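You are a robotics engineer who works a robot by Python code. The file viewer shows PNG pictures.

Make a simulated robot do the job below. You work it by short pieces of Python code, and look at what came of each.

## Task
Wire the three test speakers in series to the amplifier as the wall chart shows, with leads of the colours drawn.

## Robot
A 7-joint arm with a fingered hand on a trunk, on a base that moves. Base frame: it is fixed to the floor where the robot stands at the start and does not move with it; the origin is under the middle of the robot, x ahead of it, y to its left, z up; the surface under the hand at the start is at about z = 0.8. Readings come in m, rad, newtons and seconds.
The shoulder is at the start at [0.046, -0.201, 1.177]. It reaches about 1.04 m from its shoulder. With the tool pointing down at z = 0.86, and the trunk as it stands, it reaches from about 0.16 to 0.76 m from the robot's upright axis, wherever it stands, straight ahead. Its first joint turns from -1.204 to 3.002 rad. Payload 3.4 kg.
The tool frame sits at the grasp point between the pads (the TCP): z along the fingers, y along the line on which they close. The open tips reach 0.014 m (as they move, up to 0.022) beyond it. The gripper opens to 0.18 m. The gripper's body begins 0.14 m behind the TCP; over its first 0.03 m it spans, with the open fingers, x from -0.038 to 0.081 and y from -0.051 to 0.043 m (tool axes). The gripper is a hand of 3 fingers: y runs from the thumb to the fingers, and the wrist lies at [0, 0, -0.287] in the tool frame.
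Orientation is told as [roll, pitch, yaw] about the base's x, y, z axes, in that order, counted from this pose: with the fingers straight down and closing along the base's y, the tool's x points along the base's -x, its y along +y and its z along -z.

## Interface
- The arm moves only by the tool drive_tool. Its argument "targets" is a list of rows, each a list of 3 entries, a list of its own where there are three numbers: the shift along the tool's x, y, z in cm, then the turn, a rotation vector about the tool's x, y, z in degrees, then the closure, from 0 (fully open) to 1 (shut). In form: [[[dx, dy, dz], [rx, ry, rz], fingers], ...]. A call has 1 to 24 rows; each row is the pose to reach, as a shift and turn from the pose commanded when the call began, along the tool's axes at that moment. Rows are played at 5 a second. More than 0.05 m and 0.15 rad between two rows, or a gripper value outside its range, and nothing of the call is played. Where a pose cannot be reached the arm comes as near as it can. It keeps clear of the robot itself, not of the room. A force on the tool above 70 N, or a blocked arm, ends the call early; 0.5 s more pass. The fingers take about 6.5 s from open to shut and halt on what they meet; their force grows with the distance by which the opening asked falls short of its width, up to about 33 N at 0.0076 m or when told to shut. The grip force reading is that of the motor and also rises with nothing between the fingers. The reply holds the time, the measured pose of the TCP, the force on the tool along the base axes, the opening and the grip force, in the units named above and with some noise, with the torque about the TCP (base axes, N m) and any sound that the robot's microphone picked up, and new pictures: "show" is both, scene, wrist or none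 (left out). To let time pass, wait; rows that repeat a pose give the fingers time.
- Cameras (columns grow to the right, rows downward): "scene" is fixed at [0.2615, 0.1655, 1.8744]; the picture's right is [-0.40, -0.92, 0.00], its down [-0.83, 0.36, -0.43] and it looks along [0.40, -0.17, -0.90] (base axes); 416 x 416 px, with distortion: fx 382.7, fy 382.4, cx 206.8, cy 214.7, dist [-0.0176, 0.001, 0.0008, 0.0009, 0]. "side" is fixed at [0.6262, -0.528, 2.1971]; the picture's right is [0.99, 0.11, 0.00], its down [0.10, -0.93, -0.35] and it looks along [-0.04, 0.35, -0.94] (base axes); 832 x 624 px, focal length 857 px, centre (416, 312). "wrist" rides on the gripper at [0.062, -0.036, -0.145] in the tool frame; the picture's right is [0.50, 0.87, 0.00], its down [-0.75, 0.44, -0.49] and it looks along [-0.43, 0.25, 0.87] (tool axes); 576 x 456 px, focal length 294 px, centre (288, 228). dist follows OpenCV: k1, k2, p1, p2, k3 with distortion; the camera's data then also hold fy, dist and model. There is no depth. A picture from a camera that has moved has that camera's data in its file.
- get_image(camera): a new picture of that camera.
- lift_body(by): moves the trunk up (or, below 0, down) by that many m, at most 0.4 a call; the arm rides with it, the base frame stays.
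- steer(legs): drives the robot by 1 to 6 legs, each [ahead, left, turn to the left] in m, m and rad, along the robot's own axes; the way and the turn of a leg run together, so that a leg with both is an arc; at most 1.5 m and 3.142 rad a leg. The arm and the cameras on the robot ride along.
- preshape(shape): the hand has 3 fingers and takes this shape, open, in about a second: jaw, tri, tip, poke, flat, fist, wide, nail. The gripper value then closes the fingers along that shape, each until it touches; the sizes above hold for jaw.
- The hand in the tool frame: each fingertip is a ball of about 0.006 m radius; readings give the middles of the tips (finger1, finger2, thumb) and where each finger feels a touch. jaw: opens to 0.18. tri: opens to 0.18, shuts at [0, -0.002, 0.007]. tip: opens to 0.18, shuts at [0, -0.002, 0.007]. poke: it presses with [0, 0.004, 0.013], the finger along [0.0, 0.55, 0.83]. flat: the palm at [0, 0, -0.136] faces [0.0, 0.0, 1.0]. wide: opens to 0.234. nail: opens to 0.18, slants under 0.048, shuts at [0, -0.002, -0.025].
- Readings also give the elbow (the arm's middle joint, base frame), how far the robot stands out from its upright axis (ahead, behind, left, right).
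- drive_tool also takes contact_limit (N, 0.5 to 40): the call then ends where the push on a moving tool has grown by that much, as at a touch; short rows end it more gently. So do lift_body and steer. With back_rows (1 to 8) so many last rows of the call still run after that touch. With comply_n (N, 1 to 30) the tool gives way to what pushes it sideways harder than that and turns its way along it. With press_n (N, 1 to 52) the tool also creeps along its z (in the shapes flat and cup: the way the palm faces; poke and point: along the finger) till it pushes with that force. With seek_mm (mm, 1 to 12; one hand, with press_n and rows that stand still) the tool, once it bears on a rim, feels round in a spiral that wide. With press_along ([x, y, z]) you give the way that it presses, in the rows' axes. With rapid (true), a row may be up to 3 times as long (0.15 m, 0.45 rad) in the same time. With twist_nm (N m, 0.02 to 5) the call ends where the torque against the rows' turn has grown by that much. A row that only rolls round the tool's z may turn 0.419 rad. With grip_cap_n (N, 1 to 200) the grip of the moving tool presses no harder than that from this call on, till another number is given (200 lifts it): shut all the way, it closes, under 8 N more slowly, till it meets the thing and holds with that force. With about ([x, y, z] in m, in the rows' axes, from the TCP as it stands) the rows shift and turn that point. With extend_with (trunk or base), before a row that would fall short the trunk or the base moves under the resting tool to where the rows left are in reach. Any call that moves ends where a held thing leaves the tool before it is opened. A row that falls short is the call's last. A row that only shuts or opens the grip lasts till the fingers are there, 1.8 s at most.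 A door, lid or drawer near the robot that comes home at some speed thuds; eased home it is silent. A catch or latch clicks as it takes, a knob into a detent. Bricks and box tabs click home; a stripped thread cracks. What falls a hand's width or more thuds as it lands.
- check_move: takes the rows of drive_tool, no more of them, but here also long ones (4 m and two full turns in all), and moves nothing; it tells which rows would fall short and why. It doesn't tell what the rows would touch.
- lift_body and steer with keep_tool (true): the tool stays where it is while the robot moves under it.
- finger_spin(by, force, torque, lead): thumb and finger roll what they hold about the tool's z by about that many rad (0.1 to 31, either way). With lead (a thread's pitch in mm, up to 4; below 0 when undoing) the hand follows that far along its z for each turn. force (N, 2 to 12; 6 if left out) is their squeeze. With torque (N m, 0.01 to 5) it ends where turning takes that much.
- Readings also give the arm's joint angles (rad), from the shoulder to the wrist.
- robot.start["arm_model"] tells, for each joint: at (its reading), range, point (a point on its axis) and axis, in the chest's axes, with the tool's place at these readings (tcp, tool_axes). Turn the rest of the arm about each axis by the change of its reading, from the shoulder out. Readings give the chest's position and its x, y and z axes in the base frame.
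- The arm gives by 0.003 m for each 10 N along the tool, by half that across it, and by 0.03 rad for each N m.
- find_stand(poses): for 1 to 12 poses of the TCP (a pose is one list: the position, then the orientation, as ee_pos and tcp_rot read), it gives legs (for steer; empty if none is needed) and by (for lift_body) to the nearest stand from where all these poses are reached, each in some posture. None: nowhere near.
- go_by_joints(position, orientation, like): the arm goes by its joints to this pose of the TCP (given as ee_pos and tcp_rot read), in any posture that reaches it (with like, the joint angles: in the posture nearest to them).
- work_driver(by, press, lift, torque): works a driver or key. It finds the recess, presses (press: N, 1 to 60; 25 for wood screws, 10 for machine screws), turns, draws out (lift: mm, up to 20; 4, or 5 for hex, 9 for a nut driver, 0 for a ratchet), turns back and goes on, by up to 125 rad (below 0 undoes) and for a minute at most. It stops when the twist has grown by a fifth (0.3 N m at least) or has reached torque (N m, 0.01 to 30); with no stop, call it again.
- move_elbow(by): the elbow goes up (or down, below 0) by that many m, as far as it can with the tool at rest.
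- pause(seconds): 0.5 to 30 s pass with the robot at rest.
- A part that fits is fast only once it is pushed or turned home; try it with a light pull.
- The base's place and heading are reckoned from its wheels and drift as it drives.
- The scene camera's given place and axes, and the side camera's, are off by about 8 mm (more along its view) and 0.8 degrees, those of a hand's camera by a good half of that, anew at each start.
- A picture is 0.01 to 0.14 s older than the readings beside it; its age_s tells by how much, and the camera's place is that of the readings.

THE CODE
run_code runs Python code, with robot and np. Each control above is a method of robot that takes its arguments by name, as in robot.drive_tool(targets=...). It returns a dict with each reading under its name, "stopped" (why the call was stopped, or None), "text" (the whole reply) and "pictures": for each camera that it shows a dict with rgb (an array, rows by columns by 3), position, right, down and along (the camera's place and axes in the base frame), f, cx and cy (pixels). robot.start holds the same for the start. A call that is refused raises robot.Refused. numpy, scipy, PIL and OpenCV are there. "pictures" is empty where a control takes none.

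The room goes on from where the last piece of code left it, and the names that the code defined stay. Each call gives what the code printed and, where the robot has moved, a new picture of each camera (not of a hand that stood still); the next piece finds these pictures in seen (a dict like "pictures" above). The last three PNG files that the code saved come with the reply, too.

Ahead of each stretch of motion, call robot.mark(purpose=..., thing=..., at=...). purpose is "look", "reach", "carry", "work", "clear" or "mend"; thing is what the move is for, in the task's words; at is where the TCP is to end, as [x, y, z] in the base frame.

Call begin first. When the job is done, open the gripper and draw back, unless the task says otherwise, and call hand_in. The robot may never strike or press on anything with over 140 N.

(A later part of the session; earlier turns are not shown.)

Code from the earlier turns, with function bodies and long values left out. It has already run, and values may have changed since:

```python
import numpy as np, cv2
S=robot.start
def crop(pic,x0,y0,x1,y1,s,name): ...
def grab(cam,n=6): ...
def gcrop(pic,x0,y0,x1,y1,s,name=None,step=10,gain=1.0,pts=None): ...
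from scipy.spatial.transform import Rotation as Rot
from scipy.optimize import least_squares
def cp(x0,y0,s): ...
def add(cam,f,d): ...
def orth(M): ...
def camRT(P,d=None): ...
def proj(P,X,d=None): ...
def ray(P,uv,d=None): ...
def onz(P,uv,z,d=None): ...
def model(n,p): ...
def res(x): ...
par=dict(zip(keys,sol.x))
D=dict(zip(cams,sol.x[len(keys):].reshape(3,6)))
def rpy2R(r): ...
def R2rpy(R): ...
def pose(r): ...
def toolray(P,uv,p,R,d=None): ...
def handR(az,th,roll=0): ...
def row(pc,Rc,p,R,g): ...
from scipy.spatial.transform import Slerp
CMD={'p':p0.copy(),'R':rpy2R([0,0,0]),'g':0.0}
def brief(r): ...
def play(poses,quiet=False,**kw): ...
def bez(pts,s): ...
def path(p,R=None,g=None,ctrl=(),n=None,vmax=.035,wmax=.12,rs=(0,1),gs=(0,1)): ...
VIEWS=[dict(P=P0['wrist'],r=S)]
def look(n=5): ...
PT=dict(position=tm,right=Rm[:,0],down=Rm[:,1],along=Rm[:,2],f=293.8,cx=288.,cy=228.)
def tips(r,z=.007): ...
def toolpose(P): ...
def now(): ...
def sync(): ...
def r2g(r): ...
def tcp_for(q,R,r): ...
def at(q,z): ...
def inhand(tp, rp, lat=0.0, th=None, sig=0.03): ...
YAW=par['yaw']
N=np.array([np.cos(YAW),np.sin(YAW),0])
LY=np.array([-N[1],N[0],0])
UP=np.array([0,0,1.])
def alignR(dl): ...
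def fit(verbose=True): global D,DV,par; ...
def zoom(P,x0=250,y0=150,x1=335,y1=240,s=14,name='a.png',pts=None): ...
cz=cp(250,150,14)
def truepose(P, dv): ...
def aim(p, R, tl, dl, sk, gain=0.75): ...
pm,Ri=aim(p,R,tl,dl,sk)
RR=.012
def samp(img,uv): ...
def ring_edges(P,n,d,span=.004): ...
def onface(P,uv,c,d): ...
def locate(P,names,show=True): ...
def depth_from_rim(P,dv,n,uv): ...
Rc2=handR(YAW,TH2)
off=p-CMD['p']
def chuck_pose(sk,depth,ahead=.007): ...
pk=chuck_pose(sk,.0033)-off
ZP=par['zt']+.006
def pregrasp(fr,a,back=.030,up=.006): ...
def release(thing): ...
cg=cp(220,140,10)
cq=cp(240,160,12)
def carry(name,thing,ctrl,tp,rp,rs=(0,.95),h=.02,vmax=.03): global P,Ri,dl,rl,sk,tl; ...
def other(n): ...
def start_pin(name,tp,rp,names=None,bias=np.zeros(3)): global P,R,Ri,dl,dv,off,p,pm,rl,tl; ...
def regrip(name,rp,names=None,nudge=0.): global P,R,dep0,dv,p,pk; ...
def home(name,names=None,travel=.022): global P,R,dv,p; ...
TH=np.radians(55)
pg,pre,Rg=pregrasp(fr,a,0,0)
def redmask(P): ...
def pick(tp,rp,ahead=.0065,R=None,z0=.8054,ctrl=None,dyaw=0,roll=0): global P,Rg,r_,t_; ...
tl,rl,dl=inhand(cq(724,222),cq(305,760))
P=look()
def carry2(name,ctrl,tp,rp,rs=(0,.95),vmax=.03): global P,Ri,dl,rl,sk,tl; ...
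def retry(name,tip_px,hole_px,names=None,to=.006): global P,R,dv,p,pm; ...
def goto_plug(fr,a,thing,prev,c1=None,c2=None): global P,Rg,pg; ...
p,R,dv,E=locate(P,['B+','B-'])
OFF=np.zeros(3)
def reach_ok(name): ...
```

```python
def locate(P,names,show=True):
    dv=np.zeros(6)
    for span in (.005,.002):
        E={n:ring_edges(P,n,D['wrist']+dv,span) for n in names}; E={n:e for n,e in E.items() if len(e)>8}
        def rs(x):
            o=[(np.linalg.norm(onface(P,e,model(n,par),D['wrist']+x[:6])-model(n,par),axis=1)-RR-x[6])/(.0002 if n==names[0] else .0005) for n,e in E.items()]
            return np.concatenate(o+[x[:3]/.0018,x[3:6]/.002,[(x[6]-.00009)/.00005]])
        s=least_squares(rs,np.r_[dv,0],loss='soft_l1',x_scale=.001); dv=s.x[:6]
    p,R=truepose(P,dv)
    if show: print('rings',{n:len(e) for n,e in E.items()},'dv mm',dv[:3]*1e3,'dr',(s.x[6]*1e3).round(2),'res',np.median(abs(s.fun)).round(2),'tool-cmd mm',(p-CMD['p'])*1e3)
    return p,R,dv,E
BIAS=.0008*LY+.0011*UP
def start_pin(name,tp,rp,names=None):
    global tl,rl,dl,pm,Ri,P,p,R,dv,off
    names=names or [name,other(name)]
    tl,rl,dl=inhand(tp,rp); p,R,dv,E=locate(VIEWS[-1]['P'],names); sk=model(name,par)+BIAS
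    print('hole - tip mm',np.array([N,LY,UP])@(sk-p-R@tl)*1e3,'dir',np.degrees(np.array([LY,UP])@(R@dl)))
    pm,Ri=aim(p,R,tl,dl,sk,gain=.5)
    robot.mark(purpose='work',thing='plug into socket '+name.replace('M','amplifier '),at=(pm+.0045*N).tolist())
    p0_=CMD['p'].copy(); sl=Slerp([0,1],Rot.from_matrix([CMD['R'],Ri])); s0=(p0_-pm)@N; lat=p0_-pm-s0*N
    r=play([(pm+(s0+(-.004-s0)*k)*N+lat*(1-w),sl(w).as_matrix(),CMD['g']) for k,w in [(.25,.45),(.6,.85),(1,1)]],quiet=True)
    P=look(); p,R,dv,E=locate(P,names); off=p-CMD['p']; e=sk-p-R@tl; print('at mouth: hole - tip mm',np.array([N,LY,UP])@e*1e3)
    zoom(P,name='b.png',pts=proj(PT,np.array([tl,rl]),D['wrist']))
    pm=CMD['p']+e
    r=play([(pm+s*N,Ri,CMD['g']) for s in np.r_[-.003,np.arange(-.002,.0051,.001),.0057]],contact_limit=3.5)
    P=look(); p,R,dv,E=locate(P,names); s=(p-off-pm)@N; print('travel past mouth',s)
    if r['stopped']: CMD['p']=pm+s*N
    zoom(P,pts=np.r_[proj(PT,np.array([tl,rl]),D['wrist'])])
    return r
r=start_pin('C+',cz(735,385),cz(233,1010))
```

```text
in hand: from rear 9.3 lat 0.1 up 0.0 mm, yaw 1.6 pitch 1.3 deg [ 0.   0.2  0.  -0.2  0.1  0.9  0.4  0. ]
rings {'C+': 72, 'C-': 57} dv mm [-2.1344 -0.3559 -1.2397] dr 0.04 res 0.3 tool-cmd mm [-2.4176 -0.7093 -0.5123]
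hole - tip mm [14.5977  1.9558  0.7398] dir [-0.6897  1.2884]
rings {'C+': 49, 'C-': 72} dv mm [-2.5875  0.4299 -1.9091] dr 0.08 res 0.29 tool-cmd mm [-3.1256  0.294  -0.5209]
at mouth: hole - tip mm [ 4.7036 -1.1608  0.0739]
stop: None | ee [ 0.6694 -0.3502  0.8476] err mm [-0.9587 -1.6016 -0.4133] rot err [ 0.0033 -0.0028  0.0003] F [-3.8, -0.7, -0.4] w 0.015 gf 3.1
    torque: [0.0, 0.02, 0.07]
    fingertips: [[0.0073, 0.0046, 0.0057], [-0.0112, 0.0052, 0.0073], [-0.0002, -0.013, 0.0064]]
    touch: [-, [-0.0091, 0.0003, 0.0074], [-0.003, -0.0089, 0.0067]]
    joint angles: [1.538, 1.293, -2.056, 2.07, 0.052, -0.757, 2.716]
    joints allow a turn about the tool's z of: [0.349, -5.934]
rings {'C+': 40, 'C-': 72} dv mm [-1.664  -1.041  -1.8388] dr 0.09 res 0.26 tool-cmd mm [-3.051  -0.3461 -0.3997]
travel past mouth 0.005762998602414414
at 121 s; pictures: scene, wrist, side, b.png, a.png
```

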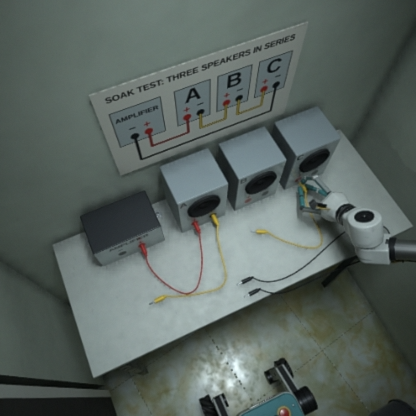

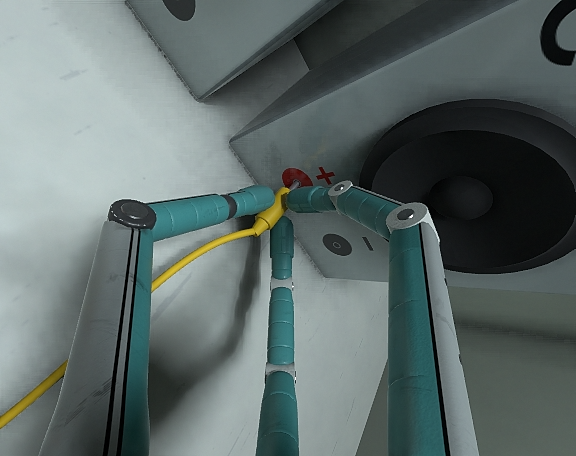

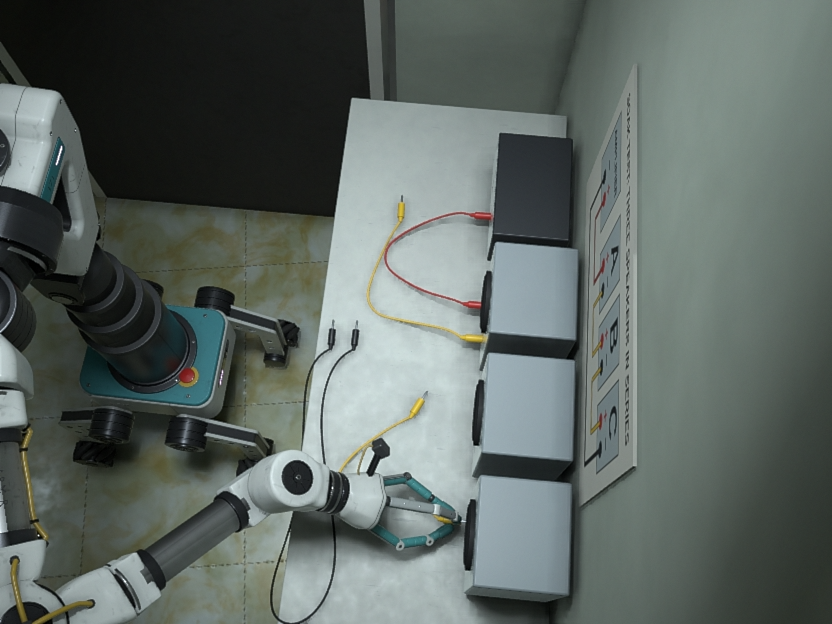

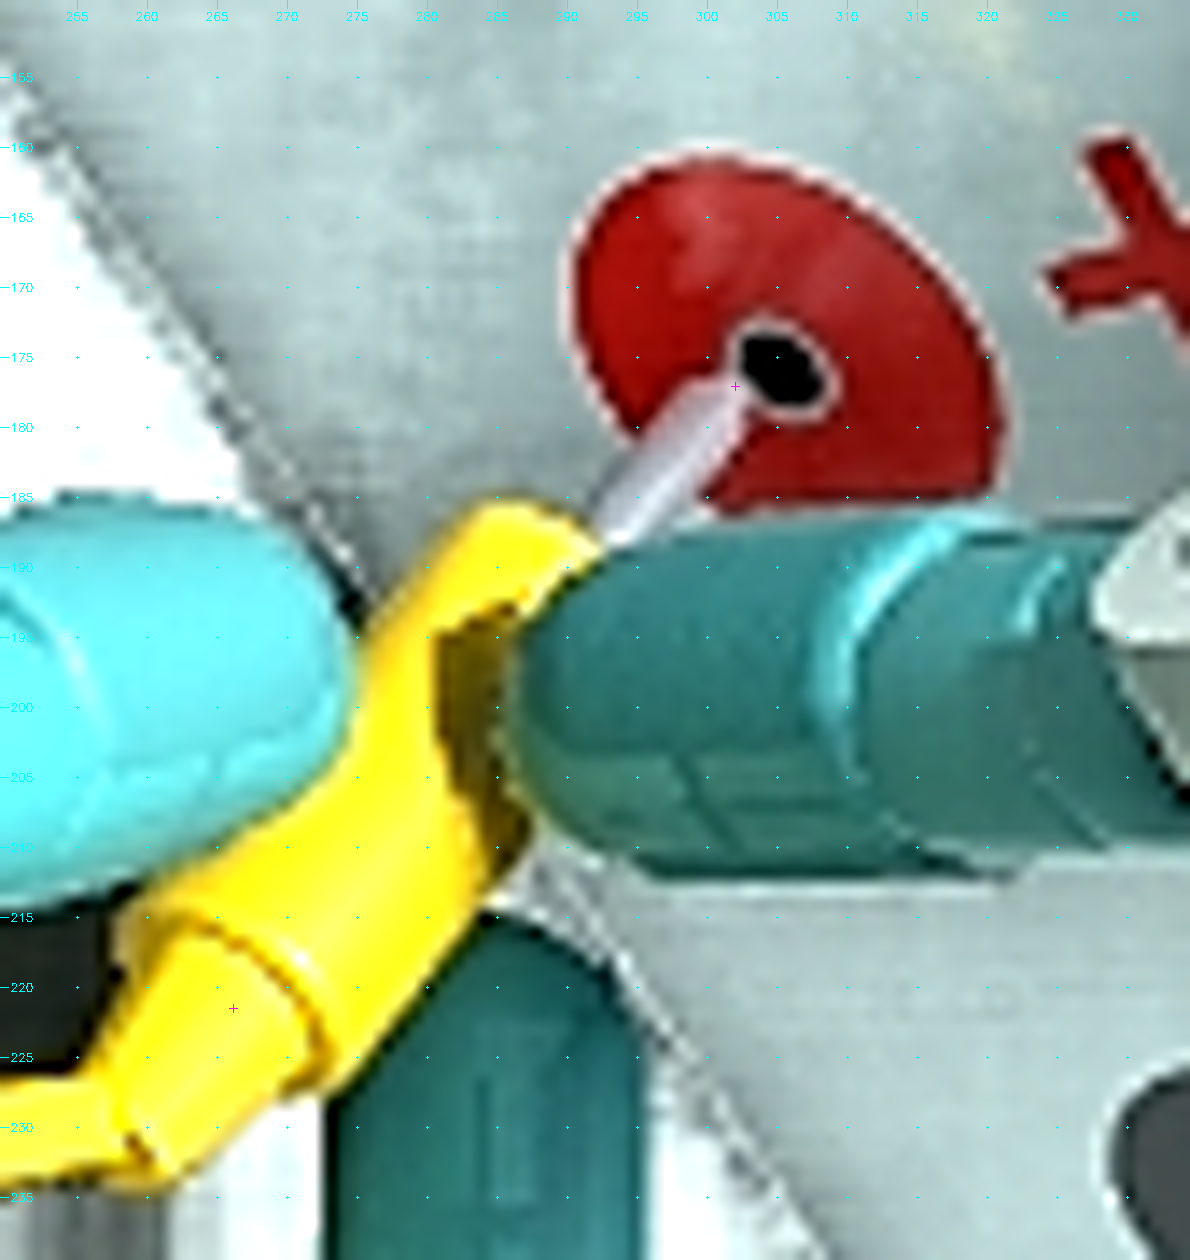

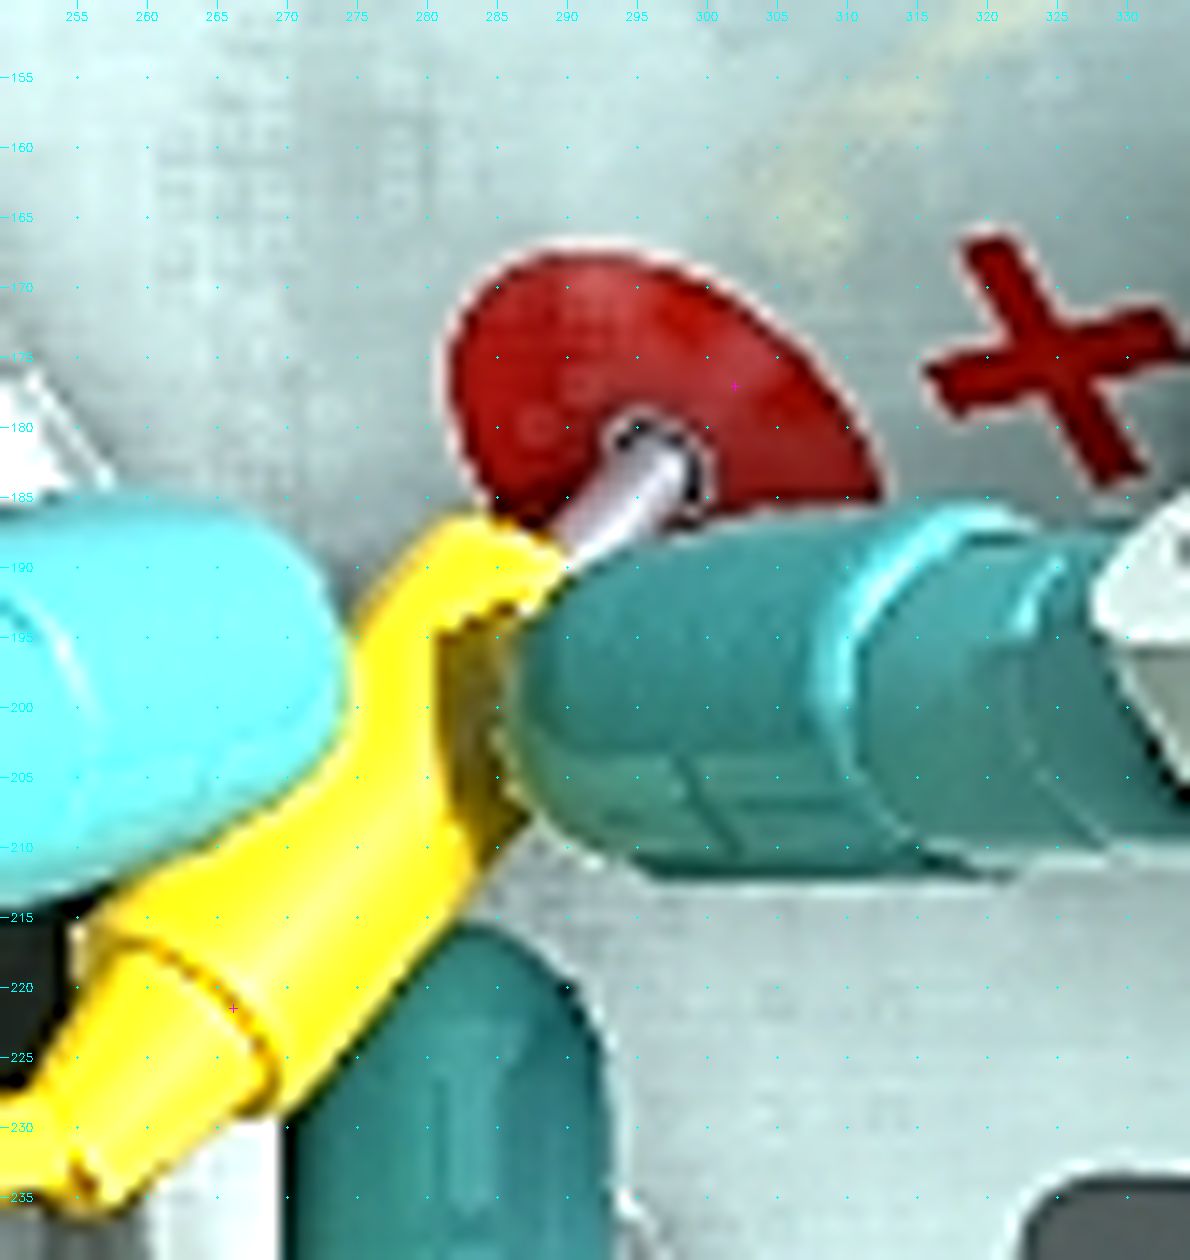

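```python
def regrip(name,names=None,dep0=.0036):
    global pk,P,p,R,dv
    names=names or [name,other(name)]; sk=model(name,par)
    o=.5*(p-CMD['p']+off); o=o-(o@N)*N+(off@N)*N
    pk=chuck_pose(sk,dep0,.0075)-o+.0004*UP; pc=CMD['p'].copy(); R1=CMD['R']; sl=Slerp([0,1],Rot.from_matrix([R1,Rc2]))
    ps=[(pc,R1,r2g(.014)),(pc,R1,r2g(.0165))]
    ps+=[(pc+(pk-pc)*s,sl(s).as_matrix(),r2g(.0165)) for s in (.2,.5,.8,1)]
    ps+=[(pk,Rc2,1.0)]*4
    r=play(ps,grip_cap_n=15)
    P=look(); zoom(P,240,150,335,250,12,'c.png'); p,R,dv,E=locate(P,names); return r
def three(r):
    t=[l for l in r['text'].split('\n') if l.startswith('touch')]
    return bool(t) and t[0].count('[')==4 and r['gripper_force']>8 and not r['stopped']
r=regrip('C+')
if three(r): r=home('C+',travel=.0215)
```

```text
stop: None | ee [ 0.6639 -0.3507  0.8412] err mm [ 1.2554 -1.3403 -0.4664] rot err [ 0.0013 -0.0022 -0.005 ] F [0.0, 0.3, 2.0] w 0.0127 gf 15.0
    mean force: [0.24, -0.01, 1.57]
    torque: [0.01, -0.11, 0.0]
    fingertips: [[0.009, 0.0046, 0.0059], [-0.0094, 0.0064, 0.0074], [0.0002, -0.009, 0.0067]]
    touch: [[0.0061, 0.0044, 0.0091], [-0.0058, 0.0039, 0.0062], [-0.0009, -0.0056, 0.0053]]
    joint angles: [1.089, 1.321, -1.714, 1.981, -0.457, -0.71, 2.998]
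    joints allow a turn about the tool's z of: [0.0, -6.283]
rings {'C+': 42, 'C-': 72} dv mm [-1.817   0.5945 -1.4345] dr 0.08 res 0.21 tool-cmd mm [-1.8931  0.2184 -0.9709]
stop: None | ee [ 0.678  -0.3497  0.8431] err mm [-6.141  -0.7303  1.4336] rot err [ 0.0028 -0.0017 -0.0034] F [-14.1, 0.1, 4.7] w 0.0137 gf 14.7
    torque: [0.0, -0.04, -0.02]
    fingertips: [[0.0073, 0.0051, 0.0043], [-0.0096, 0.0039, 0.0063], [0.0004, -0.0099, 0.0063]]
    touch: [[0.0059, 0.0038, 0.0088], [-0.0071, 0.0028, 0.0056], [-0.0003, -0.0064, 0.005]]
    joint angles: [0.852, 1.279, -1.417, 1.95, -0.386, -0.679, 2.868]
    joints allow a turn about the tool's z of: [2.793, -6.283]
    heard: snap
rings {'C+': 29, 'C-': 72} dv mm [-1.9314  0.0691 -2.449 ] dr 0.09 res 0.17 tool-cmd mm [-8.961   0.519   0.0687]
travel 0.01443876613167735
stop: None | ee [ 0.6773 -0.3501  0.8422] err mm [ 1.4555 -0.9798  0.5336] rot err [ 0.0017 -0.0017 -0.0022] F [-1.7, 1.2, 2.5] w 0.0134 gf 14.8
    torque: [0.02, -0.05, 0.0]
    fingertips: [[0.0086, 0.005, 0.0059], [-0.009, 0.0062, 0.0059], [0.0004, -0.0099, 0.0063]]
    touch: [[0.0056, 0.0039, 0.009], [-0.0058, 0.0041, 0.0059], [-0.0011, -0.0059, 0.0053]]
    joint angles: [0.843, 1.283, -1.412, 1.955, -0.394, -0.684, 2.873]
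    joints allow a turn about the tool's z of: [2.793, -6.283]
rings {'C+': 29, 'C-': 72} dv mm [-1.906   0.027  -1.9169] dr 0.1 res 0.19 tool-cmd mm [-1.7773  0.7722 -0.4854]
moved in pull -0.0011108353147987748
at 128 s; pictures: scene, wrist, side, c.png, a.png, b.png
```

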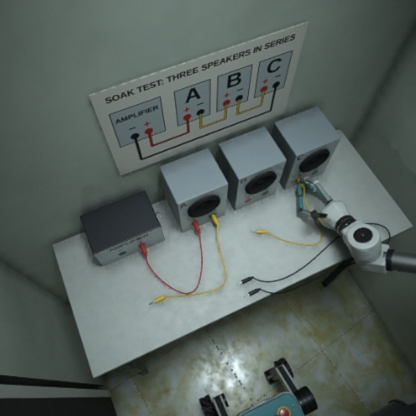

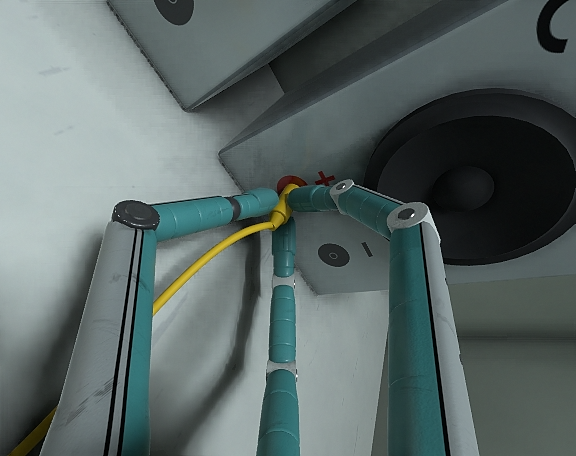

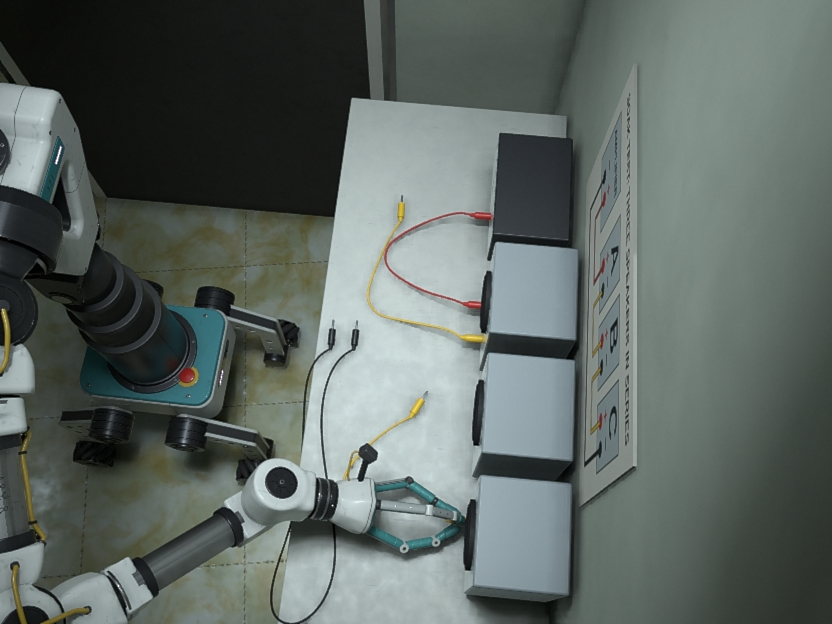

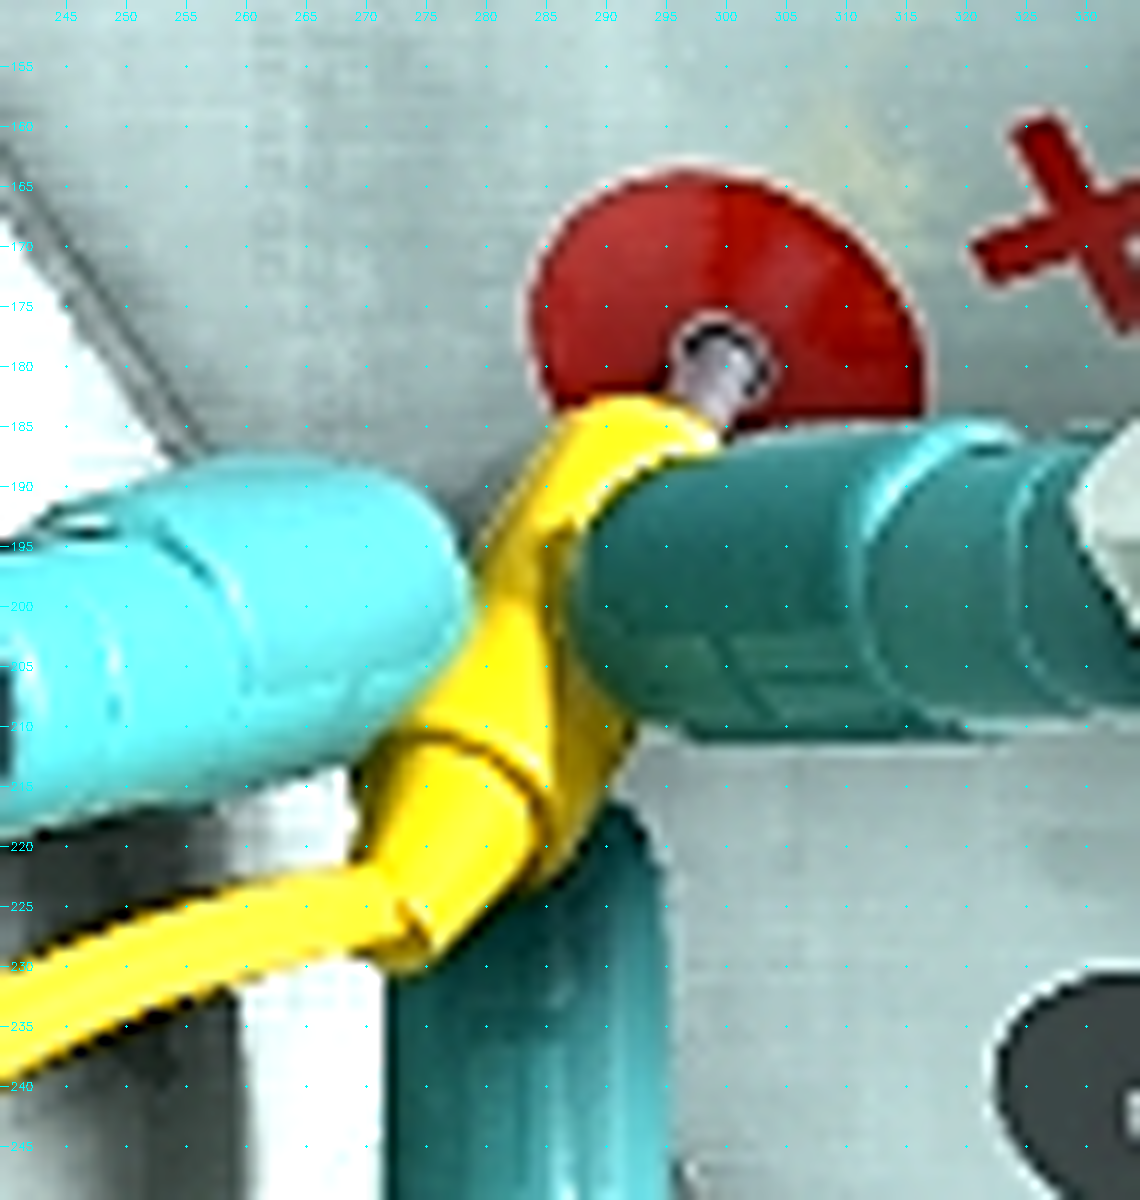

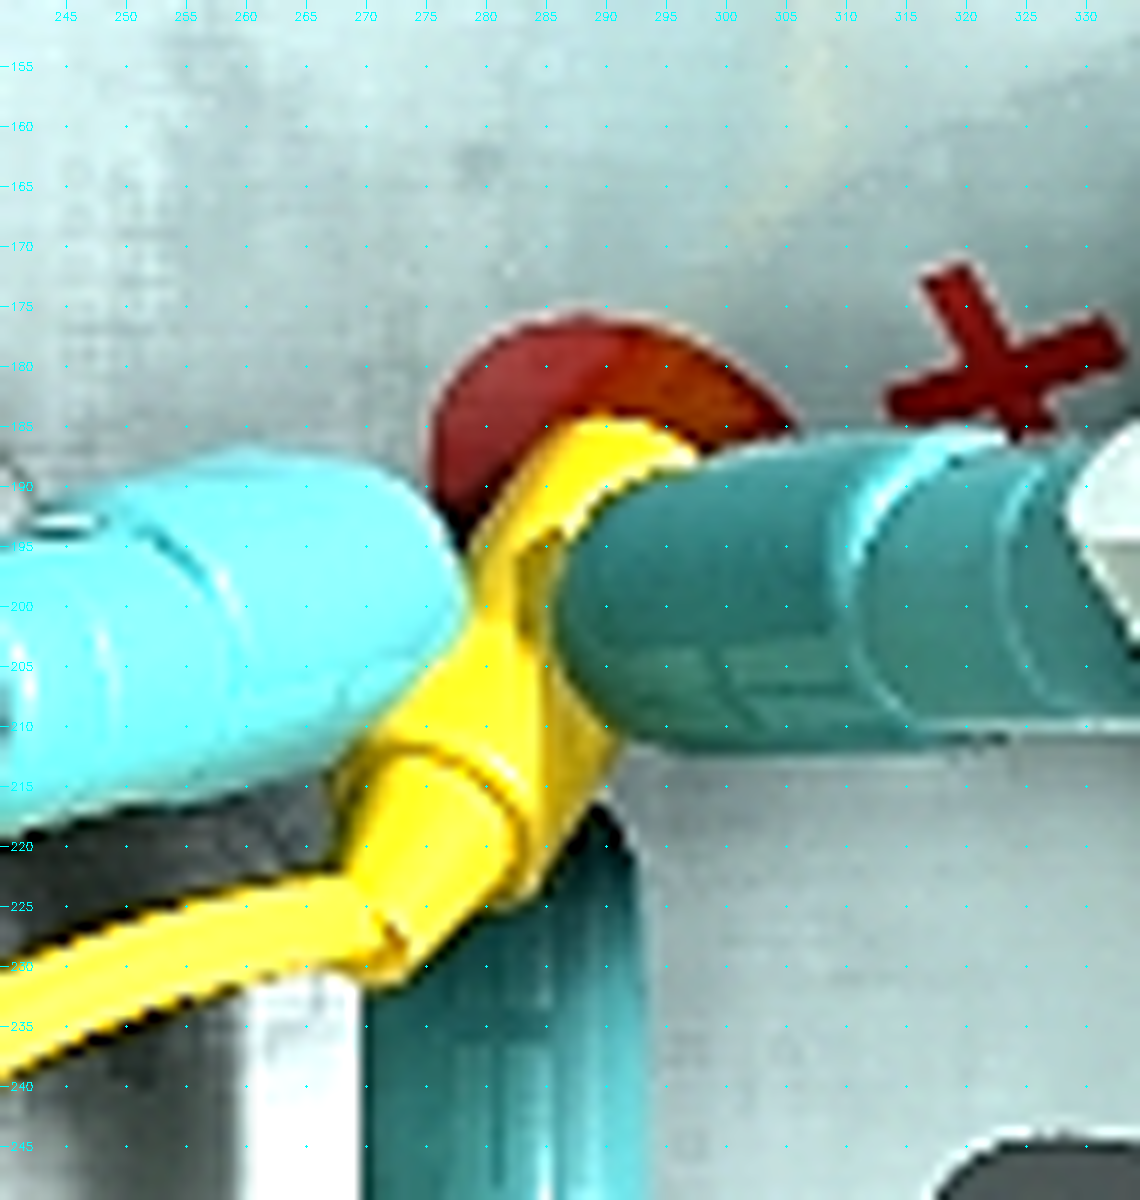

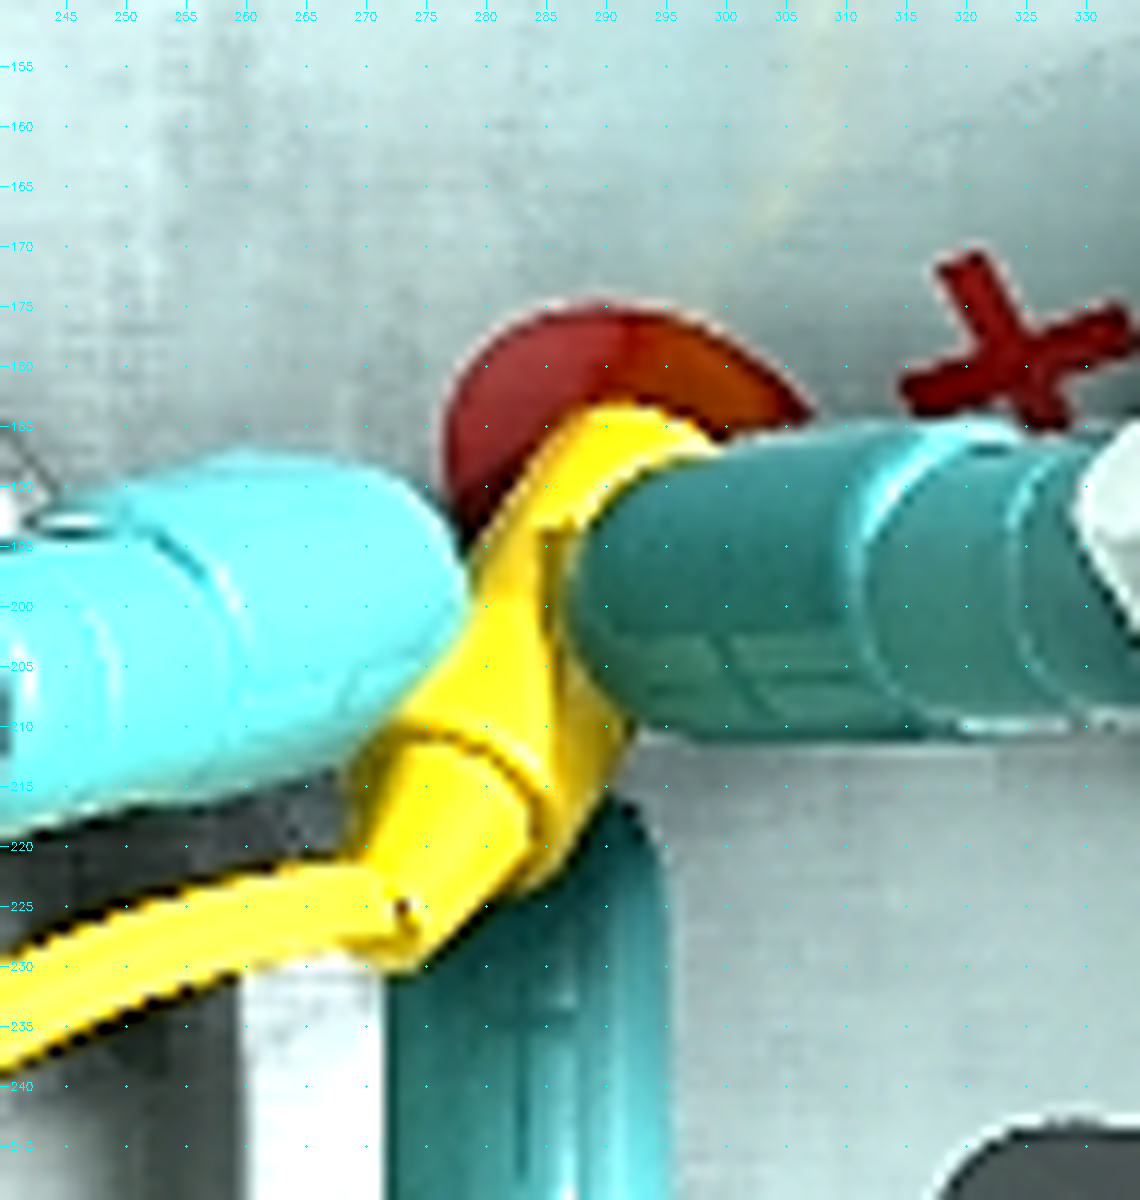

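```python
pc=CMD['p'].copy(); p_0=locate(P,['C+','C-'],False)[0]
r=play([(pc-k*.0023*N,Rc2,1.0) for k in (.5,1,1)])
P=look(); print('moved',(locate(P,['C+','C-'])[0]-p_0)@N, 'elbow',r['elbow'])
AM=S['arm_model']
def fk(r):
    q=np.array(r['joint angles'])-np.array(AM['at']); pts=np.array(AM['point']+[AM['tcp']],float); ax=np.array(AM['axis'],float)
    for i in range(7):
        Rj=Rot.from_rotvec(ax[i]/np.linalg.norm(ax[i])*q[i]).as_matrix(); pts[i+1:]=(pts[i+1:]-pts[i])@Rj.T+pts[i]; ax[i+1:]=ax[i+1:]@Rj.T
    A=np.array(r['chest axes']); return pts@A+np.array(r['chest position']),ax@A
print(fk(r)[0])
Ps=grab('side'); gcrop(Ps,345,370,465,490,8,'a.png',step=10)
```

```text
stop: None | ee [ 0.6746 -0.3499  0.8426] err mm [ 1.0552 -0.738   0.9336] rot err [ 0.0017 -0.0017 -0.0022] F [4.1, 1.2, 1.6] w 0.0124 gf 15.1
    torque: [0.0, -0.07, -0.01]
    fingertips: [[0.0086, 0.005, 0.0059], [-0.0083, 0.0071, 0.0067], [0.0004, -0.0099, 0.0063]]
    touch: [[0.0065, 0.0038, 0.0081], [-0.0062, 0.004, 0.0057], [-0.0012, -0.0058, 0.0051]]
    joint angles: [0.841, 1.286, -1.41, 1.96, -0.398, -0.686, 2.875]
    joints allow a turn about the tool's z of: [2.793, -6.283]
rings {'C+': 31, 'C-': 72} dv mm [-2.5101  0.0359 -1.6997] dr 0.1 res 0.2 tool-cmd mm [-0.1658  0.3892 -0.4287]
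moved -0.0006957506757399384 elbow [0.1448, -0.5634, 1.0792]
[[ 0.0446 -0.1276  1.1775]
 [ 0.0446 -0.2025  1.1773]
 [ 0.0668 -0.3133  1.1536]
 [ 0.1433 -0.5628  1.0795]
 [ 0.2307 -0.5173  1.0143]
 [ 0.4097 -0.3499  0.9625]
 [ 0.4601 -0.3492  0.9405]
 [ 0.6729 -0.3462  0.8476]]
at 129 s; pictures: scene, wrist, side, a.png
```

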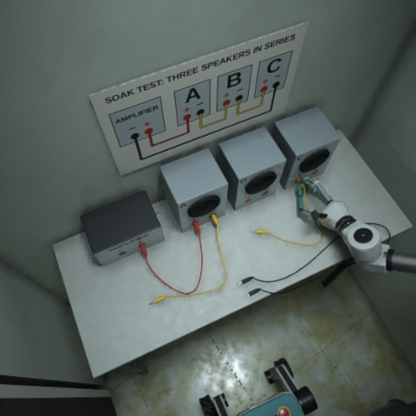

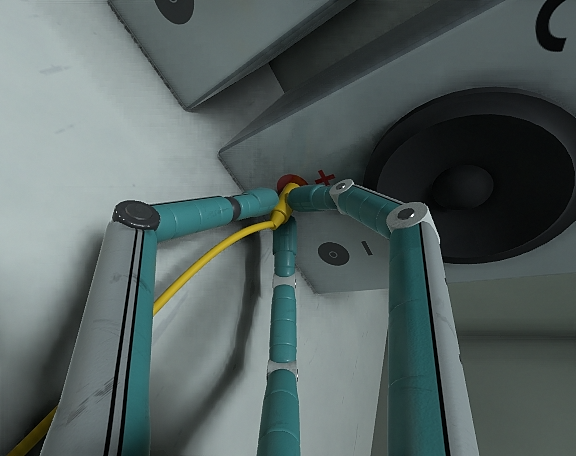

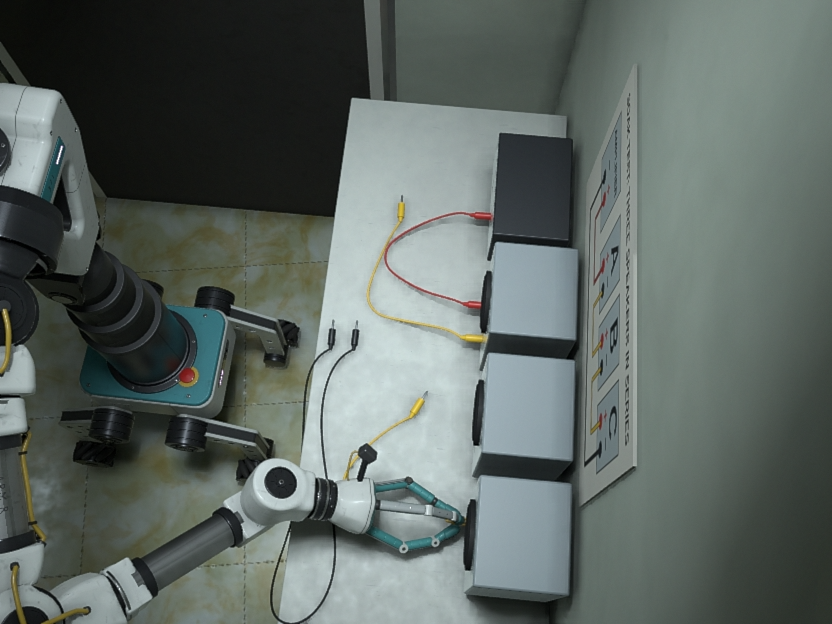

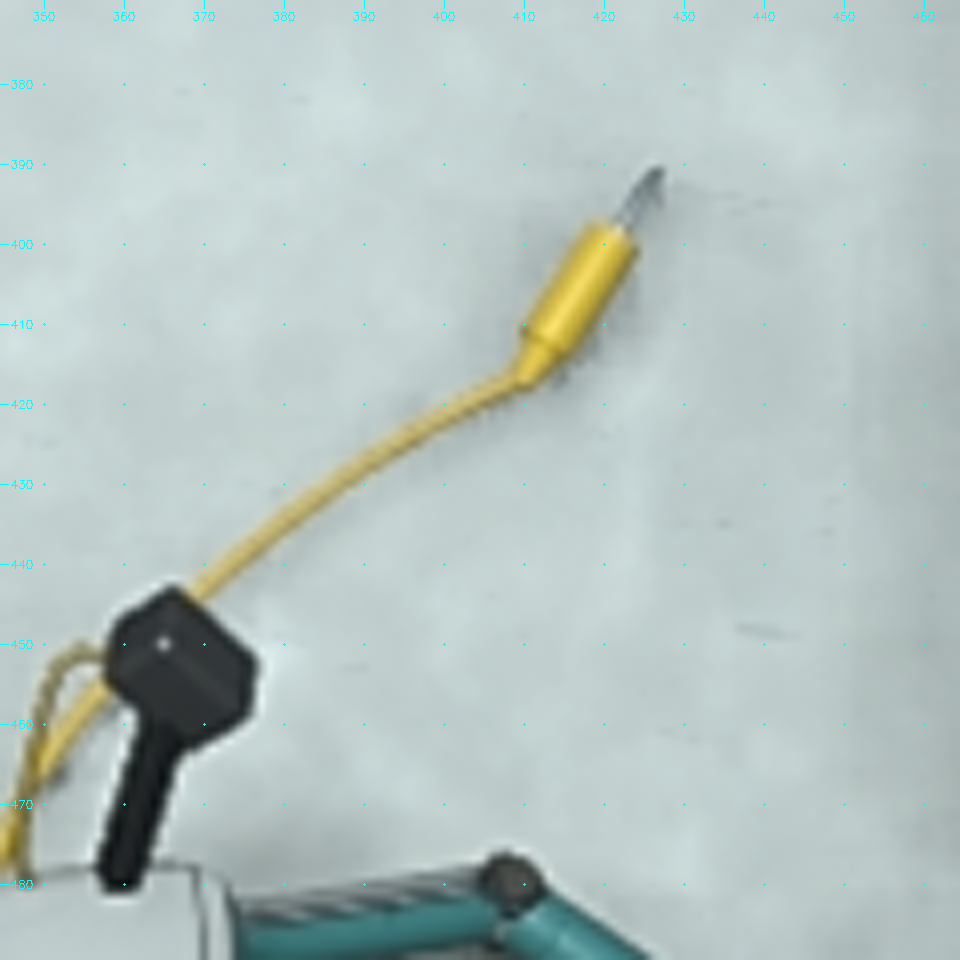

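```python
def from_side(c,tp,fp,rp):
    t,f_,r=[onz(Ps,c(*u),ZP,D['side']) for u in (tp,fp,rp)]; a=np.arctan2(*(t-r)[1::-1]); print(f_,np.linalg.norm(t-r),a); return f_,a
fr,a=from_side(cp(345,370,8),(660,167),(613,232),(545,342))
OFF=np.array([-.001,0,0])
r=goto_plug(fr,a,'second yellow lead, second plug','yellow plug in speaker C +')
```

```text
[ 0.6051 -0.1545  0.8056] 0.04438977795863017 1.1101933994860522
stop: None | ee [ 0.6609 -0.3517  0.8551] err mm [ 1.3529 -2.2841 -0.5664] rot err [ 0.0015 -0.0001 -0.0066] F [0.1, -0.8, -0.9] w 0.0256 gf 0.1
    torque: [0.01, 0.0, 0.0]
    fingertips: [[0.0171, 0.0101, 0.0067], [-0.0177, 0.0098, 0.0066], [-0.0003, -0.0182, 0.007]]
    joint angles: [0.838, 1.332, -1.405, 2.025, -0.377, -0.705, 2.859]
    joints allow a turn about the tool's z of: [0.175, -6.283]
14
stop: None | ee [ 0.5832 -0.1998  0.8367] err mm [-1.0117 -1.1465  0.4862] rot err [ 0.0045 -0.0028 -0.0045] F [0.5, 0.1, 0.9] w 0.0257 gf 0.1
    torque: [-0.03, 0.04, -0.03]
    fingertips: [[0.0171, 0.0101, 0.0067], [-0.0177, 0.0098, 0.0066], [-0.0003, -0.0182, 0.007]]
    joint angles: [1.59, 1.29, -1.85, 1.99, 2.169, -0.452, 0.112]
    joints allow a turn about the tool's z of: [3.316, -3.142]
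at 134 s; pictures: scene, wrist, side, a.png
```

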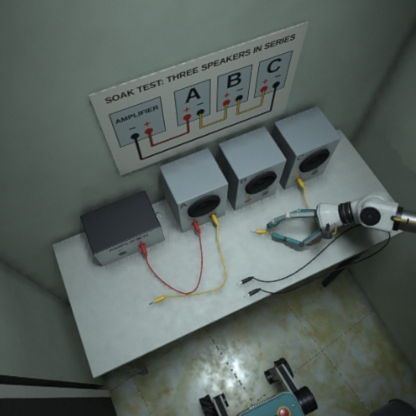

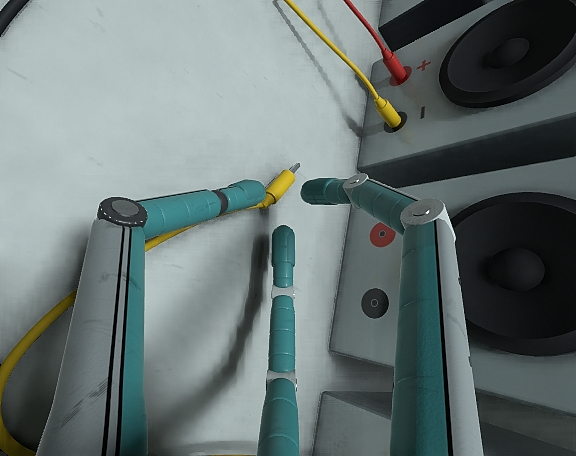

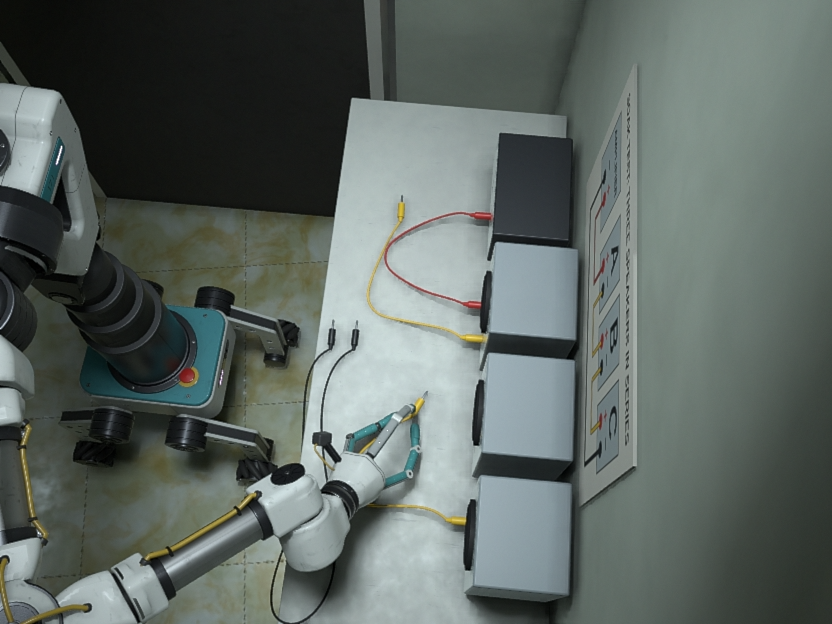

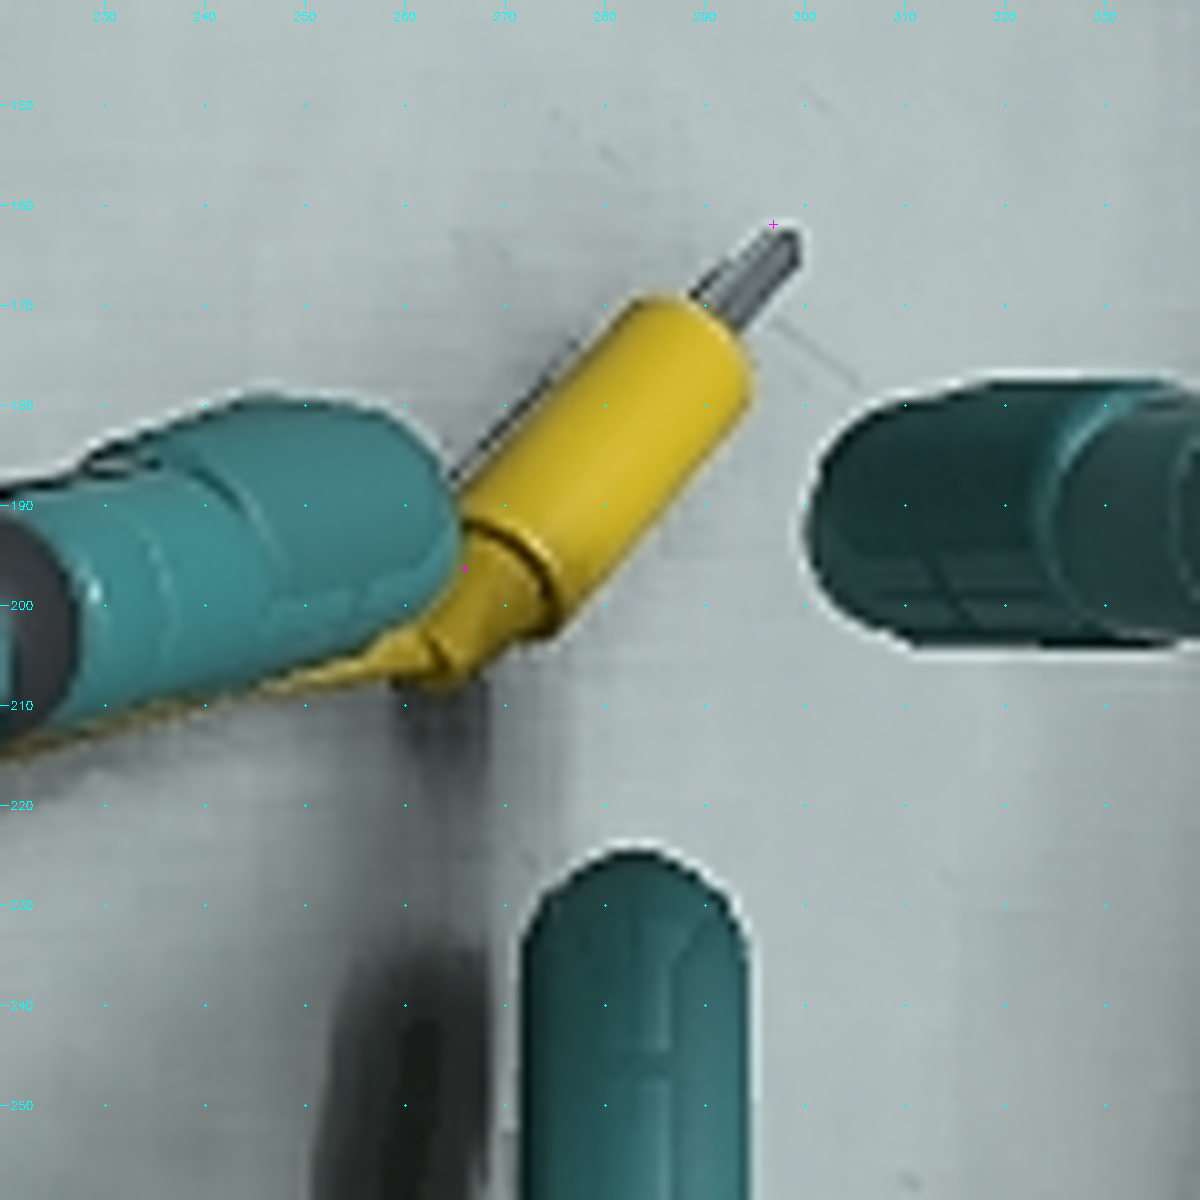

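```python
r=pick(cg(797,232),cg(497,582),ahead=.008)
```

```text
plug [ 0.615  -0.1368  0.8056] [ 0.5949 -0.1784  0.8056] 0.0461869611665979 1.121220240755254 dz 6.182353584471834e-05
stop: None | ee [ 0.598  -0.1743  0.8152] err mm [ 0.4701 -1.3598  0.6143] rot err [-0.002   0.0039 -0.003 ] F [-0.4, 0.0, 2.6] w 0.0151 gf 3.1
    mean force: [-0.4, 0.65, 2.27]
    torque: [-0.01, 0.03, -0.01]
    fingertips: [[0.007, 0.004, 0.0049], [-0.0109, 0.0068, 0.0068], [-0.0001, -0.012, 0.0051]]
    touch: [-, [-0.0077, 0.0022, 0.0065], [-0.0034, -0.0104, 0.0105]]
    joint angles: [1.557, 1.201, -1.864, 1.95, 2.131, -0.4, 0.147]
    joints allow a turn about the tool's z of: [3.316, -3.316]
at 137 s; pictures: scene, wrist, side, a.png
```

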